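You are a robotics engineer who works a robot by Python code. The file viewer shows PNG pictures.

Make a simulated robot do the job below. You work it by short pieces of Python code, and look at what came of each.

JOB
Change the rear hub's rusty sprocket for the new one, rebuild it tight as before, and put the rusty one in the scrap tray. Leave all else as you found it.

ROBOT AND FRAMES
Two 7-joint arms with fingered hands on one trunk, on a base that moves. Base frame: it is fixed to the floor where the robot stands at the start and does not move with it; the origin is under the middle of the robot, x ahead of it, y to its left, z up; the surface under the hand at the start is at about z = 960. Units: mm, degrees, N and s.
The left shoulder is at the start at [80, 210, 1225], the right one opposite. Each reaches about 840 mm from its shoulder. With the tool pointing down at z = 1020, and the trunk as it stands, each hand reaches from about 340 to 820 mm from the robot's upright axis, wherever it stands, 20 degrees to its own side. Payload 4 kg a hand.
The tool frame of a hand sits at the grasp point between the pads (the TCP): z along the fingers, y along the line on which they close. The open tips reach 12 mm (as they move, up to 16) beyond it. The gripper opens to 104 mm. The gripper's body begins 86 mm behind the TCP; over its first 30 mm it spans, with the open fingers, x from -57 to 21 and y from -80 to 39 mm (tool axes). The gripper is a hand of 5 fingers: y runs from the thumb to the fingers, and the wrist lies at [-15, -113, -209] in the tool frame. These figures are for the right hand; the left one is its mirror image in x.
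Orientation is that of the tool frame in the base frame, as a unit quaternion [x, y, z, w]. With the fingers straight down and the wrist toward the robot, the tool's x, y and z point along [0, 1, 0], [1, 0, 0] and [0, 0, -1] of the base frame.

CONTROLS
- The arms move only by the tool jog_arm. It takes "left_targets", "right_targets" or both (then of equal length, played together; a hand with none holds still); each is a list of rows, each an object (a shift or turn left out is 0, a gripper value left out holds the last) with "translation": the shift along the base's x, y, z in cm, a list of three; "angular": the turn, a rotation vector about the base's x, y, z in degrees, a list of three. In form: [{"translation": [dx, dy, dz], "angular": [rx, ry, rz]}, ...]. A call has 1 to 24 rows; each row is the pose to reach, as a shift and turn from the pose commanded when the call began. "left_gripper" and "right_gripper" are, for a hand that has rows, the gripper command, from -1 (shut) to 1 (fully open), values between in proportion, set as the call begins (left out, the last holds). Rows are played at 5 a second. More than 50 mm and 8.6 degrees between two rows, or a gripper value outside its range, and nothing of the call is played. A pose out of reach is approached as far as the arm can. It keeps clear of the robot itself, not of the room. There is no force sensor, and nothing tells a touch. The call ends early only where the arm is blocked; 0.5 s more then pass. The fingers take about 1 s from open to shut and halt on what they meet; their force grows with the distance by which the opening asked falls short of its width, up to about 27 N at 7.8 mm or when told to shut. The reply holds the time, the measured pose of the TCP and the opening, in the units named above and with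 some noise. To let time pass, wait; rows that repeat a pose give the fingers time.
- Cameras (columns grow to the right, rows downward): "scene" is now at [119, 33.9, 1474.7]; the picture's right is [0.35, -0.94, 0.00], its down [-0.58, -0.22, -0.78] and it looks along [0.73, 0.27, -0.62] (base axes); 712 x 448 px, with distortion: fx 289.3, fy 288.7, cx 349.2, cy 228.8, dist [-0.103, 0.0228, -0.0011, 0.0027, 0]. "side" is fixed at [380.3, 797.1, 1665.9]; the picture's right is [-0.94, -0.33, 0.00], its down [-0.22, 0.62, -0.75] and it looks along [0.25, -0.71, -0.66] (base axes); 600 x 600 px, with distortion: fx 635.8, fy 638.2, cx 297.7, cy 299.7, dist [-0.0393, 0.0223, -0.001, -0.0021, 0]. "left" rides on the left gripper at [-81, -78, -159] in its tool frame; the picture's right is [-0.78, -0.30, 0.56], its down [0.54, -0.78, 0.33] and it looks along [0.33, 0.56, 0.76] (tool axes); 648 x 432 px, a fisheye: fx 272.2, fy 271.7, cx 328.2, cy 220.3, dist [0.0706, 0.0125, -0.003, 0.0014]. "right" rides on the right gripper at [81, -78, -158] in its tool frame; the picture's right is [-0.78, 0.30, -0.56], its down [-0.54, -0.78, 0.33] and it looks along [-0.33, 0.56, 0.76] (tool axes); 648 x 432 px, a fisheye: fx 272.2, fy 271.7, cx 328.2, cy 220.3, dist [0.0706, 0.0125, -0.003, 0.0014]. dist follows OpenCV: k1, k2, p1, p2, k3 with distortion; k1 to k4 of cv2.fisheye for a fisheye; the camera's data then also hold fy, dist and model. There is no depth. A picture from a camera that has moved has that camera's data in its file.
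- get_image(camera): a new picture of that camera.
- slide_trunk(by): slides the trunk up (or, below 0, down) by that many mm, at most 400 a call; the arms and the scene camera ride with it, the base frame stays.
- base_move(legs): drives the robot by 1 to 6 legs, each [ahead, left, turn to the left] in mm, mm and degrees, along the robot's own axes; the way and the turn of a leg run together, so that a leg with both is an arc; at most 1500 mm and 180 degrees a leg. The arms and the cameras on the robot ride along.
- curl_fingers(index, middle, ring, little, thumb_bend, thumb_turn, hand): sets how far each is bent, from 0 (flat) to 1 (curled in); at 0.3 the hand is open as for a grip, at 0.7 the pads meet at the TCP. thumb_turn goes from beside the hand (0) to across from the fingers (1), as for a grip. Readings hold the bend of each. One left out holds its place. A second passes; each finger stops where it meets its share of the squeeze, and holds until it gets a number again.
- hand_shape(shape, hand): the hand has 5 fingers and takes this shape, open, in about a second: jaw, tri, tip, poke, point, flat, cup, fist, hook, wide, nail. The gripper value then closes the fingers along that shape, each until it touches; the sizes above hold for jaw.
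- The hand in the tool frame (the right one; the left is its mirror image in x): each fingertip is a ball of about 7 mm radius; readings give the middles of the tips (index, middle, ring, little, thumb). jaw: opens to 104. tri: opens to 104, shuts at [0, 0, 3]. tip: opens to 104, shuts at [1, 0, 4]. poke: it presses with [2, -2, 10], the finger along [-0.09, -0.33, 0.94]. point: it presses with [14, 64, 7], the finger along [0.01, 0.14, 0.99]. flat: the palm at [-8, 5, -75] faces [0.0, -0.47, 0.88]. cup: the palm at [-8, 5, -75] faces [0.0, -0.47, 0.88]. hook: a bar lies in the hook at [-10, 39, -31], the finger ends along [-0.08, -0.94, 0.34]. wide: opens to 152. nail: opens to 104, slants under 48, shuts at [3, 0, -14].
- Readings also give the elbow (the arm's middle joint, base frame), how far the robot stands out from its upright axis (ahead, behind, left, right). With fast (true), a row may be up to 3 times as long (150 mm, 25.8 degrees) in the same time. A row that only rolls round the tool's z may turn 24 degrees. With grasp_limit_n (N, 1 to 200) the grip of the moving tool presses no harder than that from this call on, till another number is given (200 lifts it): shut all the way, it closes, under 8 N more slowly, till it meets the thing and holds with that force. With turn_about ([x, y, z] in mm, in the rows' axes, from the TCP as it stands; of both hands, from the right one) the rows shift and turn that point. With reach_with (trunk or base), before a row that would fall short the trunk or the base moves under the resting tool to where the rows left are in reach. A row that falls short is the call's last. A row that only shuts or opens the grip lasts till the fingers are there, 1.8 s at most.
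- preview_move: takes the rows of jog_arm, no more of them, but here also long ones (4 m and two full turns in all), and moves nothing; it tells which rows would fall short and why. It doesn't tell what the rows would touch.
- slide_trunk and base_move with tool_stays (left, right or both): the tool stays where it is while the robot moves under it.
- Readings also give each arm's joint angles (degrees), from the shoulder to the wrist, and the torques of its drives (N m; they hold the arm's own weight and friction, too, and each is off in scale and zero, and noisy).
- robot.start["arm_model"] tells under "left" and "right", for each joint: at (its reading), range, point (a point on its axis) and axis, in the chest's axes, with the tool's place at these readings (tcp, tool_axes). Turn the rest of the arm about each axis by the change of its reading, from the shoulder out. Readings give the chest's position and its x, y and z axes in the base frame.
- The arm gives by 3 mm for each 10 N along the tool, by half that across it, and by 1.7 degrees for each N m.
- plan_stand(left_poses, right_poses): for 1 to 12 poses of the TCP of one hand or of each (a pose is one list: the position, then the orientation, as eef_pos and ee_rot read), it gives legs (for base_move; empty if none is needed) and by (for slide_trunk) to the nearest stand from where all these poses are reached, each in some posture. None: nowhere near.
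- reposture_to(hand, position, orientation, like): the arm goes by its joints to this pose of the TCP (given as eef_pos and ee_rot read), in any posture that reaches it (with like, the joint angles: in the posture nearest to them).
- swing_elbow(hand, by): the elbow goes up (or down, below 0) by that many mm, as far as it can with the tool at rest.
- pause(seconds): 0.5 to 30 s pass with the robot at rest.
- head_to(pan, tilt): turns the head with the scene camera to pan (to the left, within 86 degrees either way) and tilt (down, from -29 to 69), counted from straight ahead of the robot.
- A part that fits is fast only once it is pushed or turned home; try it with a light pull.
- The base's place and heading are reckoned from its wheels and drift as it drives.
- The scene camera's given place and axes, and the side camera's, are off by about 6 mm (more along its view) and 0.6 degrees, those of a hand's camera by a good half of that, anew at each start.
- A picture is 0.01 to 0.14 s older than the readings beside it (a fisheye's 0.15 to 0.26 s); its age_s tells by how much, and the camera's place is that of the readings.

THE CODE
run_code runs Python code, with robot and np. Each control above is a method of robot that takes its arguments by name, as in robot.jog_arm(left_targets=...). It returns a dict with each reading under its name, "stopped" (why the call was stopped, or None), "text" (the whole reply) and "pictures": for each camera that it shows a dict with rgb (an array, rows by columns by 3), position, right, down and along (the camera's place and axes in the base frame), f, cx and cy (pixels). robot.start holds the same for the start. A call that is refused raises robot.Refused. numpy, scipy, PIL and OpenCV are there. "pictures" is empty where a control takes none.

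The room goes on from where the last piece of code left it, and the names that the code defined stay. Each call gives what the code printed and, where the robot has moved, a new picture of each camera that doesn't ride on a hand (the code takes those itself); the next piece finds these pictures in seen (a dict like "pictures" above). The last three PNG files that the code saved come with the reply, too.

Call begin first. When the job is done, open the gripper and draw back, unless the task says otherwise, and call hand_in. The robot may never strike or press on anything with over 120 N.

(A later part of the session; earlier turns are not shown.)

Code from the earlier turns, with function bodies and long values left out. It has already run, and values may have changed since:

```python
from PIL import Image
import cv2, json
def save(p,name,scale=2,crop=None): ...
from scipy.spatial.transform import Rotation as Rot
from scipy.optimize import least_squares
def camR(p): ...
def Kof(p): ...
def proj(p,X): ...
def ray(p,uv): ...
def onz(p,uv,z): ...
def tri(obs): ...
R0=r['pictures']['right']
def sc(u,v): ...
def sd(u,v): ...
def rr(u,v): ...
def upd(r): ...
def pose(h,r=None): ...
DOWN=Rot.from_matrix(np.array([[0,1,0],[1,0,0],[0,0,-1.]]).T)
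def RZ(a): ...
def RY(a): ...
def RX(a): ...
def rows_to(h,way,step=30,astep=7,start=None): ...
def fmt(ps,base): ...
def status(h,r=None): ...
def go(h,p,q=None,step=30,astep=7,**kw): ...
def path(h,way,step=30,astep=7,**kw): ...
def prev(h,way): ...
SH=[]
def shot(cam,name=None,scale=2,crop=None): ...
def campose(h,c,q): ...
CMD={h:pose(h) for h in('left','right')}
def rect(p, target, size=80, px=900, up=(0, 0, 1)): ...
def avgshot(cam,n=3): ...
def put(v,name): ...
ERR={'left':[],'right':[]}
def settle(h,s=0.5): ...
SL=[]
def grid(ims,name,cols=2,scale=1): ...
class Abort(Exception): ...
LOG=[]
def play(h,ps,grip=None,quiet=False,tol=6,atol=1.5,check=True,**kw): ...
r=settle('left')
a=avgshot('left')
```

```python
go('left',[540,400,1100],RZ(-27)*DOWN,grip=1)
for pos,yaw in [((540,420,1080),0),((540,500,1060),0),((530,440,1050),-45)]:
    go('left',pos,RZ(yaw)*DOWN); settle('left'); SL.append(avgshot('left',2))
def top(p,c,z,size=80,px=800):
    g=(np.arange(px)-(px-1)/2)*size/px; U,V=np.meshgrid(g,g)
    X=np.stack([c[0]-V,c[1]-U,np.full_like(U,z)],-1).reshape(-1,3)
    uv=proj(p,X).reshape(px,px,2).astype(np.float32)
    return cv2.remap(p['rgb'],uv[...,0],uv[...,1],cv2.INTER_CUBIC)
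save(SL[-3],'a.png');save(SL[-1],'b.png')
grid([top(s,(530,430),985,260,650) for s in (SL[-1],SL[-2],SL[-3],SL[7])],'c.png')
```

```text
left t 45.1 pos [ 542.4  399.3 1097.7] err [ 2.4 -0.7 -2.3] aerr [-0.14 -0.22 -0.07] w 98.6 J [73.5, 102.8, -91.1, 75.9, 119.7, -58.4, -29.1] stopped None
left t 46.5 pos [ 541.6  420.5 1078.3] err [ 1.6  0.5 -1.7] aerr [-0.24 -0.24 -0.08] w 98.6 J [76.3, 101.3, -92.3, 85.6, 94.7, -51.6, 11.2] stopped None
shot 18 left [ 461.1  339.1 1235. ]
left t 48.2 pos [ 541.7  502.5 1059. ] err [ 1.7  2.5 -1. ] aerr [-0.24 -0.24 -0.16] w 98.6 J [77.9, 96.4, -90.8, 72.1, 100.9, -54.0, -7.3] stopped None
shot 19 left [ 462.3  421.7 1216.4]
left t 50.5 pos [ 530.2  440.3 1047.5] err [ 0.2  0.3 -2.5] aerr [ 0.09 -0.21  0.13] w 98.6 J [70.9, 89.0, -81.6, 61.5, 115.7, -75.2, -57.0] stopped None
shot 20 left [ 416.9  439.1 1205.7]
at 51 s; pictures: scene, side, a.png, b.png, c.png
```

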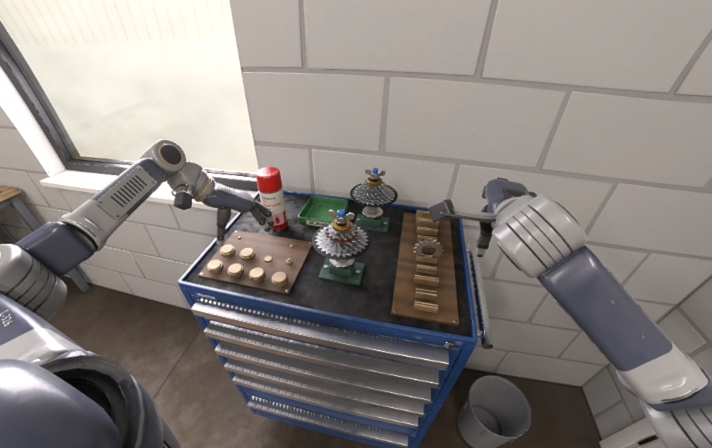

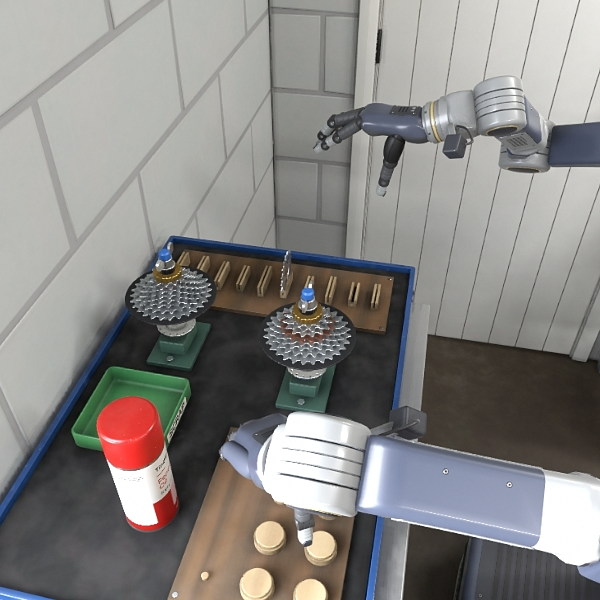

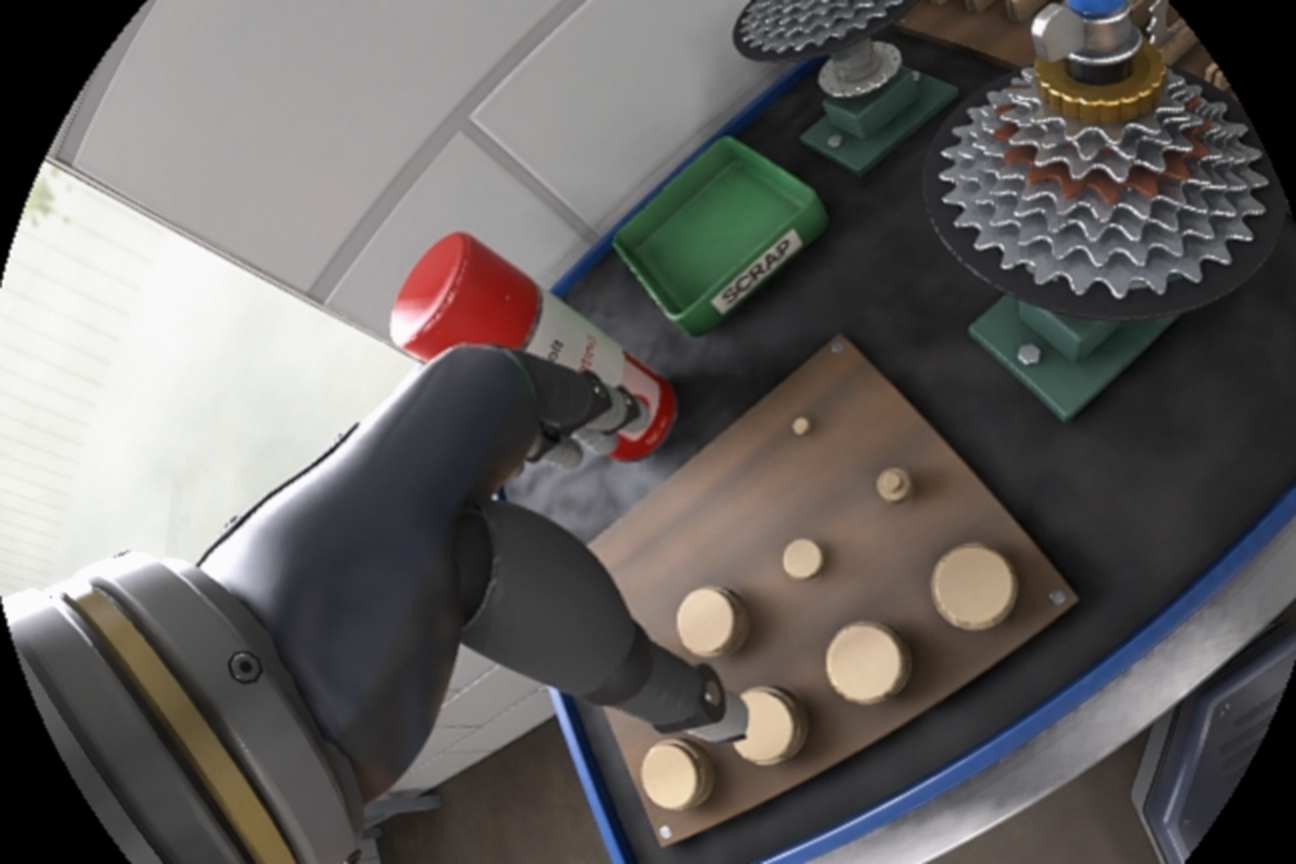

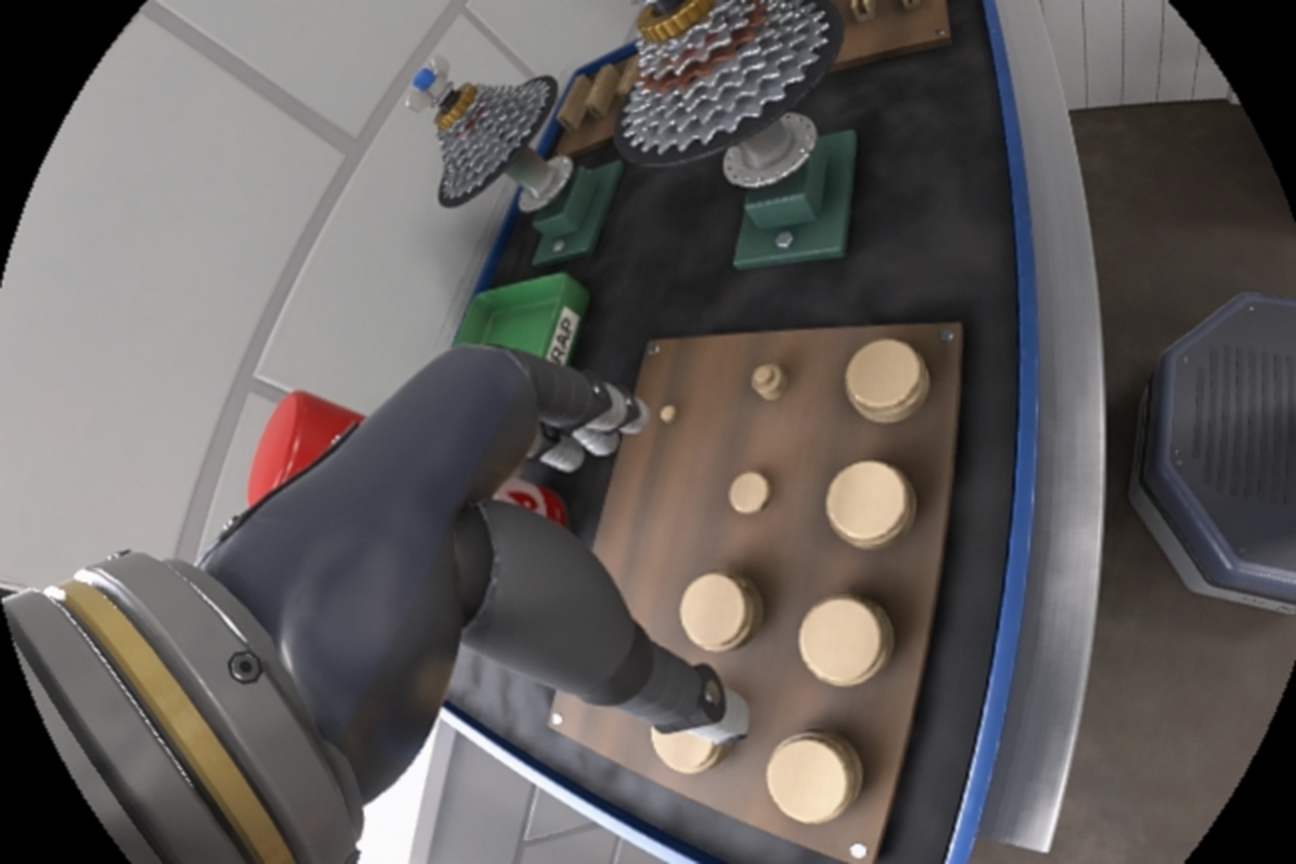

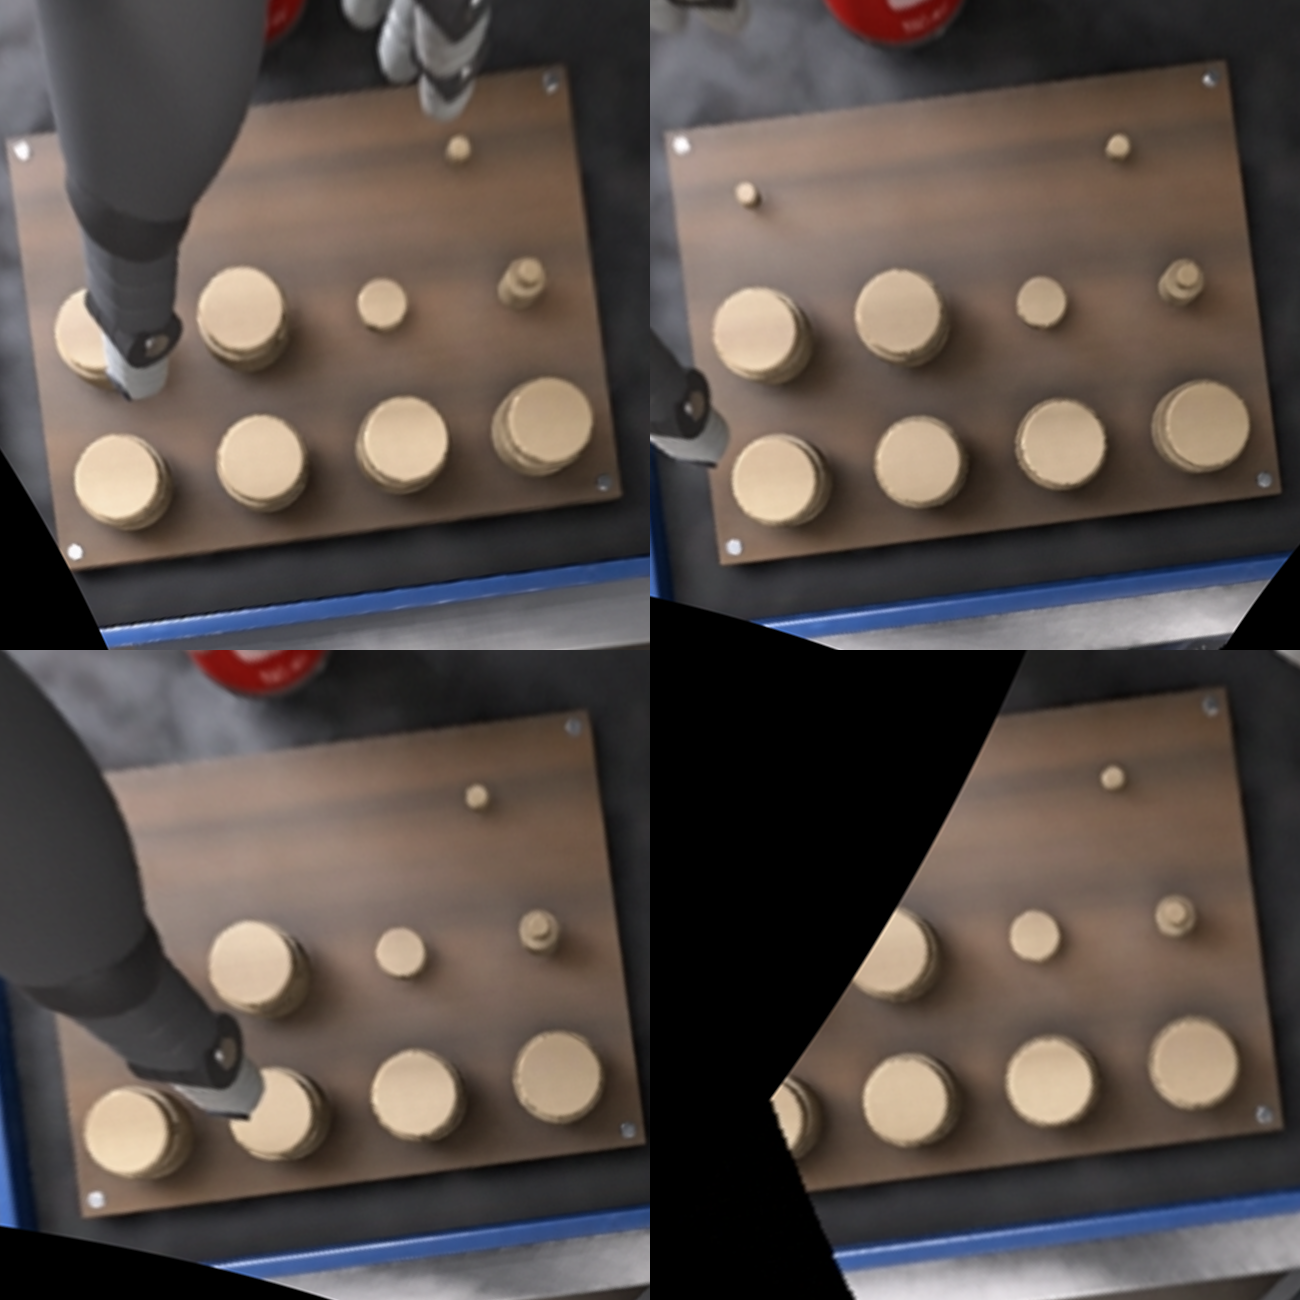

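```python
grid([rect(SH[20],[486,338,980],70,600),rect(SH[18],[464,509,980],70,600),rect(SH[20],[546,346,978],70,600),rect(SH[3],[486,338,980],70,600)],'a.png')
go('left',[540,420,1150],RZ(-30)*DOWN)
ims=[]
for s in('tri','tip','nail'):
    r=upd(robot.hand_shape(shape=s,hand='left')); print(s,r['left_width'],r['left_bend'],r['left_fingertips'])
    for g in(1,0.5,0.2,0,-0.2,-0.5,-0.7,-1):
        r=play('left',[CMD['left']]*2,grip=g,quiet=True); print('  ',g,r['left_width'],r['left_bend'],r['left_fingertips'])
        if g in(0,): ims.append(shot('left')); ims.append(rect(shot('side'),CMD['left'][0]+[0,0,40],220,432))
grid(ims,'b.png')
r=upd(robot.hand_shape(shape='jaw',hand='left')); print(r['left_width'],r['left_bend'],r['left_fingertips'])
```

```text
left t 52.3 pos [ 541.   423.  1149.5] err [ 1.   3.  -0.5] aerr [-0.26 -0.02 -0.41] w 98.6 J [71.4, 101.2, -78.5, 66.4, 116.3, -73.6, -33.8] stopped None
tri 102.6 [0.31, 0.3, 0.93, 0.93, 0.3, 0.97] [[-9.0, 57.4, 4.3], [9.3, 59.2, 4.1], [24.8, -8.1, -53.4], [37.2, -8.9, -56.8], [-0.3, -58.7, 2.3]]
   1 102.6 [0.31, 0.3, 0.95, 0.96, 0.3, 0.97] [[-9.0, 57.4, 4.3], [9.3, 59.2, 4.1], [25.0, -7.4, -55.0], [35.8, -8.0, -61.1], [-0.3, -58.7, 2.3]]
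   0.5 78.0 [0.4, 0.4, 0.95, 0.96, 0.4, 0.99] [[-9.1, 44.4, 4.6], [8.5, 45.9, 3.3], [25.0, -7.4, -55.0], [36.9, -7.3, -61.8], [-0.3, -47.5, 2.9]]
   0.2 62.4 [0.46, 0.46, 0.95, 0.96, 0.46, 0.99] [[-9.5, 37.8, 4.1], [9.2, 39.1, 3.7], [25.0, -7.4, -55.0], [37.0, -8.2, -61.0], [-0.5, -39.1, 3.0]]
   0 51.4 [0.5, 0.5, 0.95, 0.96, 0.5, 1.0] [[-9.5, 33.4, 5.0], [9.0, 32.1, 3.6], [25.0, -7.4, -55.0], [35.8, -8.6, -60.9], [-0.1, -34.5, 3.4]]
shot 21 left [ 431.1  391.8 1308.9]
shot 22 side [ 380.3  797.1 1665.9]
   -0.2 39.8 [0.55, 0.54, 0.95, 0.96, 0.55, 1.0] [[-9.5, 27.0, 4.2], [8.9, 27.8, 4.1], [24.9, -6.7, -55.8], [36.8, -8.0, -62.2], [-0.2, -27.8, 2.8]]
   -0.5 25.7 [0.6, 0.6, 0.95, 0.96, 0.59, 1.0] [[-8.3, 19.9, 4.3], [9.1, 19.6, 4.4], [24.9, -6.7, -55.8], [36.8, -8.0, -62.2], [0.3, -20.1, 1.5]]
   -0.7 14.6 [0.64, 0.65, 0.95, 0.96, 0.64, 1.0] [[-9.1, 14.3, 3.4], [8.8, 13.9, 3.2], [25.0, -6.9, -55.1], [36.8, -8.0, -62.2], [-0.1, -16.2, 2.9]]
   -1 0.1 [0.7, 0.71, 0.97, 0.99, 0.7, 1.0] [[-7.9, 3.2, 4.5], [8.0, 3.5, 2.9], [25.1, -6.6, -59.0], [36.7, -8.2, -64.6], [0.1, 0.0, 1.0]]
tip 95.8 [0.33, 0.93, 0.97, 0.97, 0.32, 0.98] [[-0.5, 53.4, 3.6], [8.7, -3.8, -46.4], [25.0, -7.0, -58.2], [35.2, -7.5, -64.1], [0.6, -53.0, 5.0]]
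   1 103.7 [0.3, 0.93, 0.95, 0.96, 0.3, 0.97] [[-0.4, 57.9, 3.2], [8.4, -2.7, -46.8], [24.2, -7.1, -55.3], [36.3, -8.1, -61.7], [-0.1, -58.6, 2.0]]
   0.5 78.8 [0.39, 0.93, 0.95, 0.96, 0.4, 0.99] [[-1.0, 46.2, 4.2], [9.1, -2.6, -48.1], [25.4, -6.2, -54.8], [36.3, -8.1, -61.7], [0.0, -46.5, 2.8]]
   0.2 62.6 [0.46, 0.93, 0.95, 0.96, 0.46, 1.0] [[0.2, 38.2, 3.6], [8.5, -2.6, -47.2], [25.4, -6.2, -54.8], [36.1, -7.7, -60.6], [-0.5, -39.2, 2.5]]
   0 50.1 [0.5, 0.93, 0.95, 0.96, 0.51, 1.0] [[-0.1, 32.6, 3.8], [8.5, -2.6, -47.2], [24.8, -7.5, -55.6], [36.0, -7.2, -62.8], [-0.1, -33.1, 2.4]]
shot 23 left [ 431.1  391.8 1308.9]
shot 24 side [ 380.3  797.1 1665.9]
   -0.2 38.9 [0.54, 0.93, 0.95, 0.96, 0.55, 1.0] [[0.1, 26.2, 3.8], [9.4, -3.6, -47.2], [24.8, -7.5, -55.6], [37.2, -7.9, -61.7], [-0.4, -28.0, 3.1]]
   -0.5 25.1 [0.63, 0.94, 0.95, 0.97, 0.61, 1.0] [[-1.3, 16.7, 3.2], [8.9, -4.2, -48.5], [24.8, -7.5, -55.6], [35.4, -7.6, -62.3], [-0.8, -17.1, 1.9]]
   -0.7 12.0 [0.63, 0.93, 0.95, 0.96, 0.65, 1.0] [[0.4, 13.9, 4.3], [8.3, -3.7, -47.3], [24.8, -7.5, -55.6], [37.2, -8.2, -62.4], [0.0, -15.7, 3.1]]
   -1 0.2 [0.7, 0.95, 0.97, 0.98, 0.7, 1.0] [[-2.1, 0.6, 2.8], [9.0, -4.7, -50.5], [24.4, -6.9, -59.2], [35.8, -6.9, -65.5], [2.7, -5.9, 3.1]]
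nail 95.6 [0.33, 0.93, 0.96, 0.97, 0.33, 0.97] [[0.0, 53.2, 4.7], [9.5, -4.4, -47.8], [25.2, -6.8, -56.3], [36.7, -5.7, -62.8], [-0.5, -55.9, 3.3]]
   1 95.5 [0.32, 0.93, 0.95, 0.96, 0.33, 0.97] [[-0.5, 54.2, 4.8], [9.5, -4.0, -47.3], [25.1, -8.0, -56.9], [36.3, -9.5, -61.3], [-0.1, -59.4, 1.3]]
   0.5 78.5 [0.39, 0.93, 0.95, 0.96, 0.41, 0.99] [[0.1, 45.8, 3.6], [9.5, -4.0, -47.3], [25.4, -7.5, -56.3], [37.2, -9.5, -61.6], [-0.5, -45.5, 2.4]]
   0.2 43.9 [0.59, 0.93, 0.95, 0.96, 0.41, 1.0] [[-1.3, 30.1, -9.9], [9.0, -4.3, -48.2], [25.4, -7.5, -56.3], [36.8, -7.5, -61.9], [-0.9, -29.8, -10.1]]
   0 52.7 [0.62, 0.94, 0.97, 0.98, 0.38, 1.0] [[-1.2, 28.2, -9.7], [9.3, -4.0, -48.7], [24.5, -6.5, -57.3], [36.1, -8.7, -63.6], [-0.9, -27.8, -11.9]]
shot 25 left [ 431.1  391.8 1308.9]
shot 26 side [ 380.3  797.1 1665.9]
   -0.2 43.0 [0.64, 0.93, 0.95, 0.96, 0.42, 1.0] [[-2.4, 28.3, -13.6], [9.5, -3.3, -46.7], [25.2, -7.2, -54.9], [35.5, -7.9, -61.5], [-0.7, -28.2, -15.1]]
   -0.5 25.6 [0.71, 0.93, 0.95, 0.96, 0.5, 1.0] [[-2.2, 20.1, -13.2], [9.5, -3.3, -46.7], [25.2, -7.2, -54.9], [36.0, -7.6, -61.0], [-2.4, -20.5, -14.2]]
   -0.7 16.0 [0.73, 0.93, 0.95, 0.96, 0.5, 1.0] [[-3.4, 15.0, -13.8], [9.5, -3.3, -46.7], [24.3, -7.1, -56.5], [34.9, -8.4, -61.8], [-2.9, -15.7, -15.4]]
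   -1 0.1 [0.77, 0.95, 0.97, 0.98, 0.51, 1.0] [[-3.5, 2.4, -13.6], [8.4, -3.7, -50.0], [24.7, -6.7, -58.2], [36.0, -8.5, -63.6], [-1.5, -6.9, -14.8]]
93.5 [0.33, 0.36, 0.33, 0.43, 0.34, 0.98] [[-5.2, 54.0, 4.1], [10.8, 50.5, 4.2], [27.7, 55.5, 0.8], [44.3, 44.8, -12.7], [-0.6, -54.5, 2.6]]
at 86 s; pictures: scene, side, a.png, b.png
```

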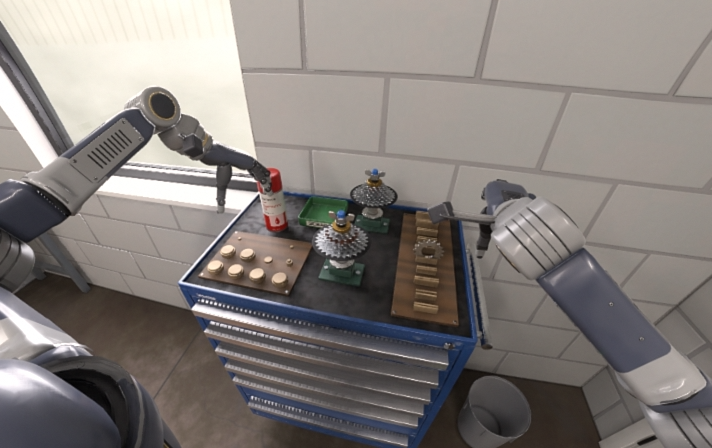

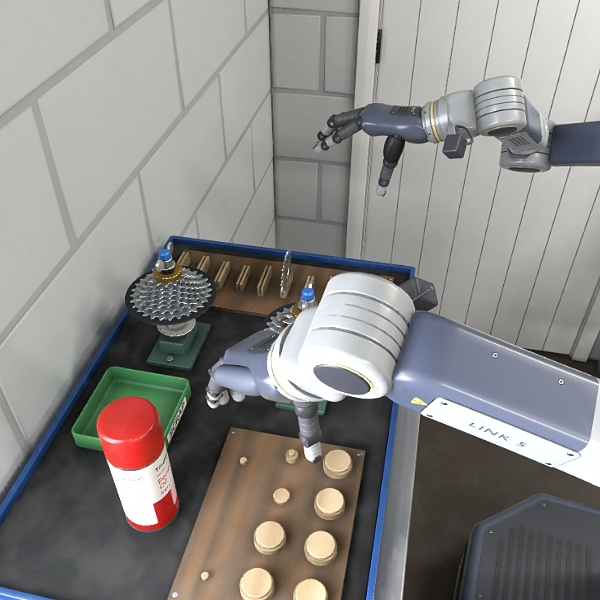

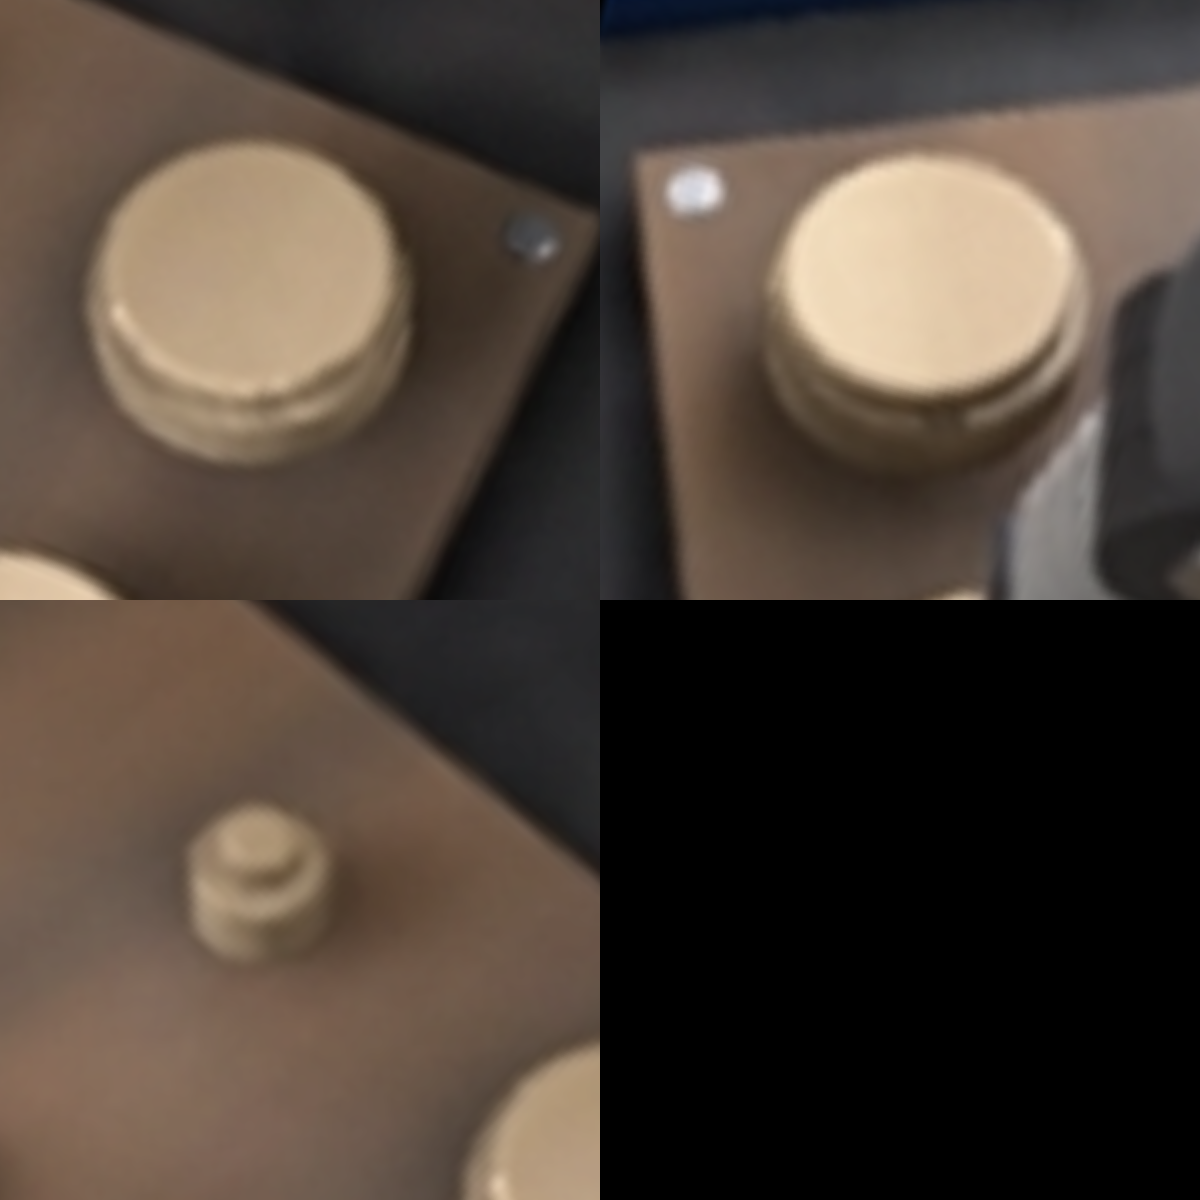

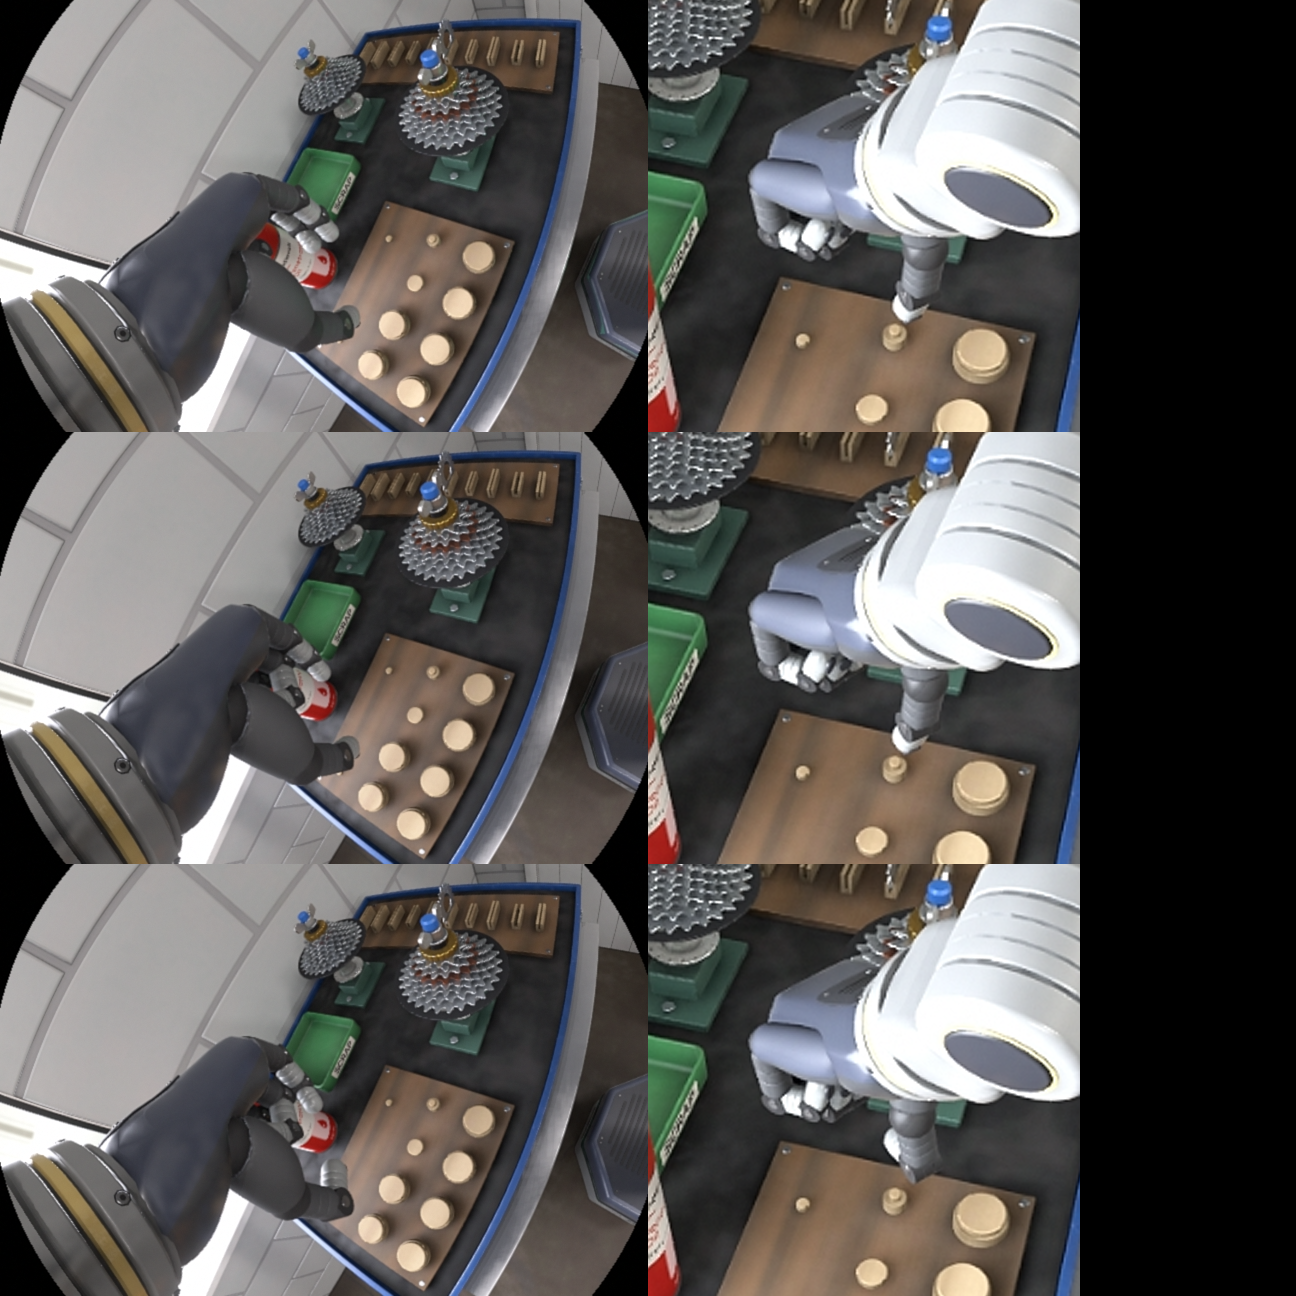

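```python
from scipy import ndimage as ndi
LM={'A':[486.5,338,986],'B':[479,394.5,986],'C':[471.5,451,986],'D':[464,507.5,986],'E':[530,460,986],'F':[522.5,516.5,986],'mid':[537.5,403,976],'sm1':[602,372,976],'sm2':[581.5,525,976],
 'b1':[465,309,971],'b2':[632,333,971],'b3':[602,555,971],'b4':[435,532,971],'r1':[518,-55,971],'cap':[576,217,1137],'cap2':[784,205,1137]}
Xs=[onz(SH[1],rr(562,663),971),onz(SH[1],rr(736,708),971),onz(SH[0],rr(499,688),971),onz(SH[0],rr(650,724),971),onz(R0,rr(498,245),971),onz(R0,rr(612,311),971),onz(SH[9],(512,547-432),971),onz(SH[9],(596,537-432),971)]
print(np.array(Xs))
LM['r1']=Xs[1]*.5+Xs[3]*.5; LM['r2']=Xs[0]*.5+Xs[2]*.5; LM['r3']=Xs[4]
print(tri([(SH[1],rr(609,236)),(SH[0],rr(552,314)),(R0,rr(412,261))]),tri([(SH[1],rr(520,181)),(SH[0],rr(471,269)),(SH[18],rr(835,141))]),tri([(SH[20],rr(785,240)),(SH[18],rr(1029,355)),(SH[3],rr(81,581))]),tri([(SH[3],rr(321,694)),(R0,rr(229,455))]))
LM={k:np.array(v,float) for k,v in LM.items()}
ids=[0,1,2,7,8,9,10,11,12,13,14,16,17,18,19,20,21]
names=list(LM)
def vis(p,X):
    uv=proj(p,X)[0]; d=X-p['position']
    return 8<uv[0]<640 and 8<uv[1]<424 and np.degrees(np.arccos(d@p['along']/np.linalg.norm(d)))<62
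ims=[]
for i in ids:
    for n in names:
        im=top(SH[i],LM[n],LM[n][2],50 if n in 'ABCDEF' else 36,72) if vis(SH[i],LM[n]) else np.zeros((72,72,3),np.uint8)
        im=im.copy(); cv2.putText(im,f'{i}{n}',(0,10),0,0.35,(255,255,0),1); ims.append(im)
grid(ims,'a.png',len(names))
```

```text
[[504.98  71.11 971.  ]
 [521.45 -52.17 971.  ]
 [504.69  67.13 971.  ]
 [523.   -58.   971.  ]
 [877.9  119.91 971.  ]
 [896.09  -6.78 971.  ]
 [866.3  113.56 971.  ]
 [884.29 -14.33 971.  ]]
(array([803.16, 165.03, 969.79]), array([3.5, 1.9, 3.7])) (array([784.59, 242.39, 974.56]), array([1.9, 3.5, 2.1])) (array([570.35, 255.6 , 976.32]), array([2.2, 2.7, 2.6])) (array([587.93, 177.28, 973.52]), array([1.6, 1.6]))
at 86 s; pictures: a.png
```

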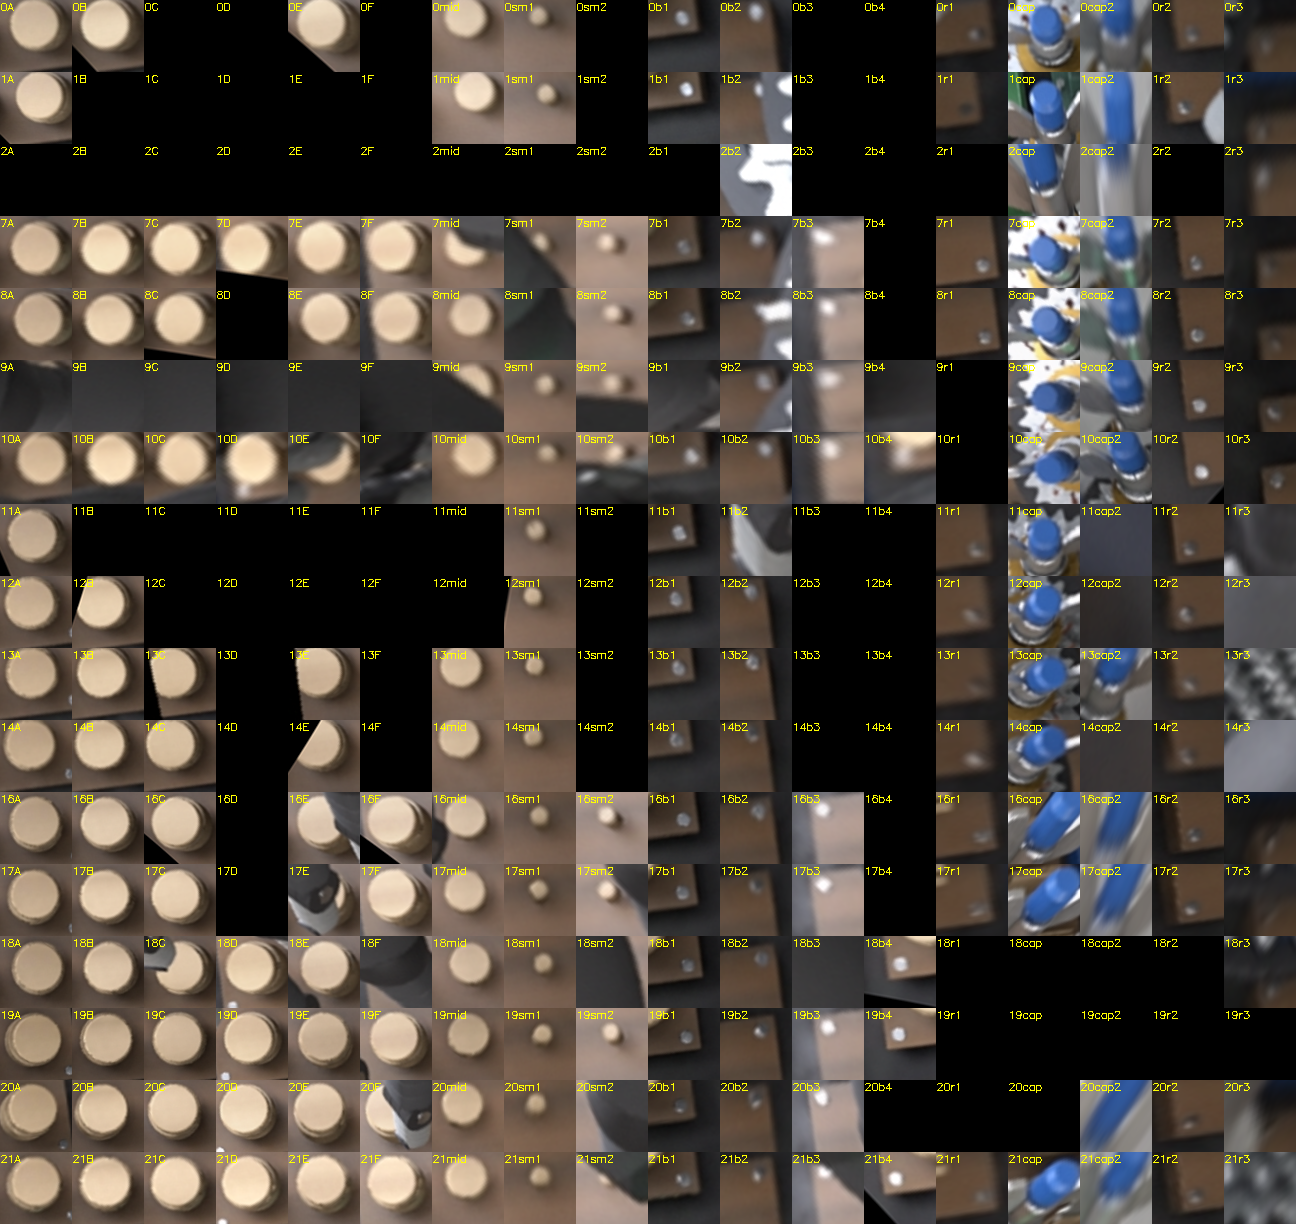

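```python
from scipy.optimize import minimize
def circ_fit(p,c,z,r0,rr_=1.5,search=6,chan=None,sign=1,size=None,angs=None,res=0.25):
    size=size or 2*(r0+search+5); px=int(size/res)
    im=top(p,c,z,size,px).astype(np.float32); g=chan(im) if chan else im.mean(2)
    g=ndi.gaussian_filter(g,1.0); s=size/px
    a=np.radians(np.arange(0,360,5) if angs is None else angs)
    def val(x,y,r):
        def smp(rr): return ndi.map_coordinates(g,[(px-1)/2-(x+rr*np.cos(a))/s,(px-1)/2-(y+rr*np.sin(a))/s],order=1,mode='nearest')
        d=sign*(smp(r-0.5)-smp(r+0.5)); return np.mean(np.sign(d)*np.sqrt(np.abs(d)+4)-np.sign(d)*2)
    best=max(((val(x,y,r0),x,y) for x in np.arange(-search,search+.1,1) for y in np.arange(-search,search+.1,1)))
    o=minimize(lambda v:-val(v[0],v[1],r0+rr_*np.tanh(v[2])),[best[1],best[2],0.01],method='Nelder-Mead',options=dict(initial_simplex=np.array([best[1],best[2],0])+np.r_[np.zeros((1,3)),np.eye(3)*.5],xatol=.01,fatol=1e-4))
    return np.array([c[0]+o.x[0],c[1]+o.x[1],z]),r0+rr_*np.tanh(o.x[2]),-o.fun
def blob(p,c,z,sig,search,chan):
    size=40;px=160;s=size/px
    im=top(p,c,z,size,px).astype(np.float32); g=chan(im)
    d=ndi.gaussian_filter(g,sig/s)-ndi.gaussian_filter(g,1.8*sig/s)
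    yy,xx=np.mgrid[:px,:px]; d[np.hypot(yy-79.5,xx-79.5)*s>search]=-1e9
    i,j=np.unravel_index(d.argmax(),d.shape)
    return np.array([c[0]-(i-79.5)*s,c[1]-(j-79.5)*s,z]),d.max()
def capfind(p,c):
    v=rect(p,c,36,144); im=v['rgb'].astype(float); b=im[...,2]-im[...,0]
    m=b>0.5*np.percentile(b,92); lab,n=ndi.label(m); k=np.argmax(np.bincount(lab.ravel())[1:])+1
    y,x=ndi.center_of_mass(ndi.binary_fill_holes(lab==k)); return proj(p,p['position']+100*ray(v,(x,y))[0])[0]
EXC={0:['E','r3'],1:['b2','r3'],2:['b2','r3'],7:['D','mid','sm1','F','b3','r3','b2'],8:['sm1','F','b2','b3','r3'],9:['A','B','C','D','E','F','mid','sm2','b1','b4','b3','b2'],10:['D','E','F','sm2','b3','b4'],11:['b2','cap2','r3'],12:['B','cap2','r3'],13:['C','E','r3'],14:['E','cap2','r3'],16:['E','r3','cap'],17:['E','r3','sm2'],18:['C','F','sm2','b3','r3'],19:['r3'],20:['F','sm2','r3','b3'],21:['sm2','r3','b3']}
def detect(p,n,c):
    if n in 'ABCDEF': X,r_,s=circ_fit(p,c,c[2],16.3,1.0,6); return proj(p,X)[0]
    if n=='mid': X,r_,s=circ_fit(p,c,c[2],10,1.0,7); return proj(p,X)[0]
    if n[:2]=='sm': return proj(p,blob(p,c,c[2],2.8,9,lambda im:im.mean(2))[0])[0]
    if n[:3]=='cap': return capfind(p,c)
    return proj(p,blob(p,c,c[2],2.2,7,lambda im:im[...,2]-0.55*im[...,0])[0])[0]
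LM['r1']+=[-3,-2,0];LM['r2']+=[-2,-2,0];LM['r3']+=[-8,-4,0]
for n in ['mid','sm1','sm2','b2','b3']: LM[n]+=[4,0,0]
OBS=[]
for i in ids:
    for n in names:
        if vis(SH[i],LM[n]) and n not in EXC.get(i,[]): OBS.append((i,n,detect(SH[i],n,LM[n])))
for i in (3,4): OBS.append((i,'cap',capfind(SH[i],LM['cap'])))
OBS.append((6,'cap2',capfind(SH[6],LM['cap2'])))
print(len(OBS))
def adj(p,d):
    R=camR(p); u,_,vt=np.linalg.svd(R); R=u@vt
    q=dict(p); q['position']=p['position']+R.T@d[:3]
    R2=Rot.from_rotvec(np.radians(d[3:6])).as_matrix().T@R
    q['right'],q['down'],q['along']=R2; return q
def BA(OBS,names):
    ids=sorted({o[0] for o in OBS}); ii={i:k for k,i in enumerate(ids)}; nn={n:k for k,n in enumerate(names)}
    def unp(x): return {'left':x[:6],'right':x[6:12]},x[12:12+6*len(ids)].reshape(-1,6),x[12+6*len(ids):].reshape(-1,3)
    by={i:[o for o in OBS if o[0]==i] for i in ids}
    def res(x,raw=False):
        M,D,X=unp(x); out=[]
        for i in ids:
            q=adj(SH[i],M[SH[i]['cam']]+D[ii[i]])
            e=proj(q,[X[nn[o[1]]] for o in by[i]])-np.array([o[2] for o in by[i]])
            if raw: out+= [(i,o[1],ee) for o,ee in zip(by[i],e)]; continue
            e=e.ravel()/0.35; out.append(np.sign(e)*np.sqrt(4*np.log1p(e**2/4)))
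        if raw: return out
        out.append((D/[1.1,1.1,1.1,.12,.12,.12]).ravel()); out.append(x[:12]/np.tile([2.5,2.5,2.5,.3,.3,.3],2))
        out.append(((X-np.array([LM[n] for n in names]))/30).ravel())
        return np.concatenate(out)
    x0=np.r_[np.zeros(12+6*len(ids)),np.array([LM[n] for n in names]).ravel()]
    o=least_squares(res,x0,max_nfev=60); M,D,X=unp(o.x); C=np.linalg.inv(o.jac.T@o.jac); sd_=np.sqrt(np.diag(C))
    return M,dict(zip(ids,D)),dict(zip(names,X)),res(o.x,True),unp(sd_)
M,D,X,E,SD=BA(OBS,names)
print(M,SD[0]); 
for k,n in enumerate(names): print(n,X[n],SD[2][k])
for i in D: print(i,D[i])
print('rms',np.median([np.linalg.norm(e[2]) for e in E]),[(e[0],e[1],np.round(e[2],1)) for e in E if np.linalg.norm(e[2])>1])
```

```text
167
{'left': array([-0.52, -2.52,  2.67,  0.06, -0.02,  0.17]), 'right': array([ 0.43,  3.53, -1.46, -0.26,  0.12,  0.12])} {'left': array([0.89, 0.68, 1.08, 0.09, 0.08, 0.11]), 'right': array([1.13, 0.99, 1.05, 0.13, 0.11, 0.13])}
A [493.37 337.69 987.  ] [0.52 0.52 1.59]
B [486.   395.02 986.87] [0.58 0.59 1.63]
C [478.79 452.61 986.66] [0.67 0.72 1.7 ]
D [471.31 510.52 985.39] [0.79 1.03 2.13]
E [538.13 460.18 986.84] [0.71 0.73 1.74]
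F [530.78 517.63 986.54] [0.91 1.16 2.19]
mid [545.59 402.64 976.37] [0.58 0.59 1.65]
sm1 [610.31 370.84 976.65] [0.58 0.56 1.63]
sm2 [590.55 525.06 977.45] [0.97 1.13 1.96]
b1 [471.2  308.25 971.96] [0.54 0.53 1.62]
b2 [641.16 330.68 971.44] [0.61 0.56 1.66]
b3 [612.09 553.25 974.  ] [1.71 1.88 2.83]
b4 [443.18 532.59 971.17] [0.87 1.43 2.69]
r1 [518.46 -57.79 972.18] [0.97 1.22 1.78]
cap [ 577.37  214.62 1139.79] [0.45 0.48 1.39]
cap2 [ 790.01  201.71 1139.84] [0.8  0.75 1.43]
r2 [502.42  66.24 970.8 ] [0.73 0.77 1.63]
r3 [868.35 114.55 973.93] [5.58 1.09 7.56]
0 [-1.08 -1.12  0.5   0.08  0.05  0.11]
1 [ 2.56 -2.88 -4.23  0.1   0.    0.05]
2 [ 0.33  0.42  0.94 -0.06 -0.04 -0.03]
3 [-0.79  1.44  0.72 -0.04 -0.01 -0.02]
4 [-0.6   1.7   0.88 -0.05 -0.01 -0.02]
6 [-0.34  1.13  0.91 -0.07  0.02 -0.06]
7 [ 0.44  0.28  1.43 -0.01  0.02 -0.01]
8 [-0.77  0.69  0.37 -0.05 -0.07 -0.03]
9 [ 0.11  0.25 -0.1  -0.   -0.   -0.05]
10 [-0.5   0.1   0.07 -0.07 -0.02  0.03]
11 [-0.02  0.32  0.21  0.07 -0.01 -0.01]
12 [ 0.48 -0.37  0.14  0.14  0.05  0.  ]
13 [ 0.48 -0.24  0.71 -0.03  0.01  0.07]
14 [ 0.65 -1.59  0.75 -0.04 -0.01  0.  ]
16 [ 0.14  0.7  -0.42  0.01  0.01  0.02]
17 [-0.6  -0.36 -0.63  0.03  0.07  0.04]
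18 [-0.63  0.33 -0.24  0.05 -0.03  0.07]
19 [-0.23 -0.14 -0.84 -0.03  0.01 -0.1 ]
20 [ 0.24 -0.67 -0.87 -0.01 -0.04 -0.03]
21 [ 0.09  0.21 -0.06 -0.03  0.01  0.01]
rms 0.18024321803723523 [(1, 'b1', array([ 1.4, -0.8])), (1, 'r2', array([1. , 0.4]))]
at 86 s; pictures: none, as the robot has not moved
```

```python
for n in X: LM[n]=X[n]
new=[]
for pos,q in [((560,400,1130),RZ(-30)*RY(-35)*DOWN),((570,360,1100),RZ(-15)*RY(-50)*DOWN),((560,400,1160),RZ(-50)*RY(-20)*RX(-15)*DOWN)]:
    go('left',pos,q); settle('left'); new.append(avgshot('left',2))
go('left',(520,440,1200),RZ(-20)*DOWN); settle('left')
for pos,q in [((590,40,1200),RZ(15)*DOWN),((560,150,1210),RZ(40)*DOWN),((570,220,1210),RZ(60)*RY(-10)*DOWN),((600,130,1180),RZ(25)*RY(-25)*DOWN),((610,90,1130),RZ(10)*RY(-35)*DOWN)]:
    go('right',pos,q); settle('right'); new.append(avgshot('right',2))
grid(new,'a.png')
ims=[]
for p in new:
    for n in names:
        im=top(adj(p,M[p['cam']]),LM[n],LM[n][2],50 if n in 'ABCDEF' else 36,72) if vis(p,LM[n]) else np.zeros((72,72,3),np.uint8)
        im=im.copy(); cv2.putText(im,f"{p['id']}{n}",(0,10),0,0.35,(255,255,0),1); ims.append(im)
grid(ims,'b.png',len(names))
```

```text
left t 88.2 pos [ 563.3  400.3 1130.1] err [3.3 0.3 0.1] aerr [ 0.15 -0.16 -0.03] w 98.4 J [82.9, 74.5, -70.0, 80.5, 119.7, -50.7, -50.0] stopped None
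shot 27 left [ 387.3  407.  1213.9]
left t 89.9 pos [ 570.2  359.6 1101. ] err [ 0.2 -0.4  1. ] aerr [-0.15 -0.26  0.25] w 98.4 J [91.3, 61.0, -83.5, 99.7, 101.8, -16.8, -39.1] stopped None
shot 28 left [ 383.1  324.5 1142.1]
left t 92.6 pos [ 562.5  400.4 1158.7] err [ 2.5  0.4 -1.3] aerr [-0.17 -0.35 -0.25] w 98.4 J [57.3, 91.0, -66.8, 34.5, 130.8, -96.0, -61.6] stopped None
shot 29 left [ 447.1  479.7 1294.7]
left t 95.2 pos [ 521.   442.2 1198. ] err [ 1.   2.2 -2. ] aerr [-0.19 -0.13  0.21] w 98.4 J [74.3, 101.8, -67.8, 68.4, 107.1, -80.0, -20.8] stopped None
right t 97.1 pos [ 591.8   39.1 1197.9] err [ 1.8 -0.9 -2.1] aerr [-0.04  0.32  0.11] w 103.8 J [-1.6, 89.9, -47.2, 65.1, 43.6, -98.7, 33.9] stopped None
shot 30 right [ 493.9   98.2 1356.9]
right t 98.9 pos [ 559.6  146.7 1210.6] err [-0.4 -3.3  0.6] aerr [-0.11  0.3  -0.31] w 103.8 J [-13.6, 92.7, -45.8, 54.2, 51.0, -91.1, 16.1] stopped None
shot 31 right [ 446.5  158.8 1370.8]
right t 100.7 pos [ 571.8  218.5 1207.8] err [ 1.8 -1.5 -2.2] aerr [ 0.11  0.05 -0.13] w 103.8 J [-19.0, 90.5, -41.1, 44.7, 57.0, -75.6, -6.7] stopped None
shot 32 right [ 447.6  168.4 1352.2]
right t 102.8 pos [ 602.7  128.5 1178.8] err [ 2.7 -1.5 -1.2] aerr [0.2  0.03 0.14] w 103.8 J [-4.3, 74.9, -50.1, 79.6, 23.4, -75.2, 37.4] stopped None
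shot 33 right [ 442.8  143.5 1290.3]
right t 104.3 pos [ 612.3   89.3 1128.5] err [ 2.3 -0.7 -1.5] aerr [0.11 0.04 0.16] w 103.8 J [-0.8, 63.4, -58.9, 88.0, -2.6, -75.8, 56.0] stopped None
shot 34 right [ 444.5  142.6 1216.1]
at 105 s; pictures: scene, side, a.png, b.png
```

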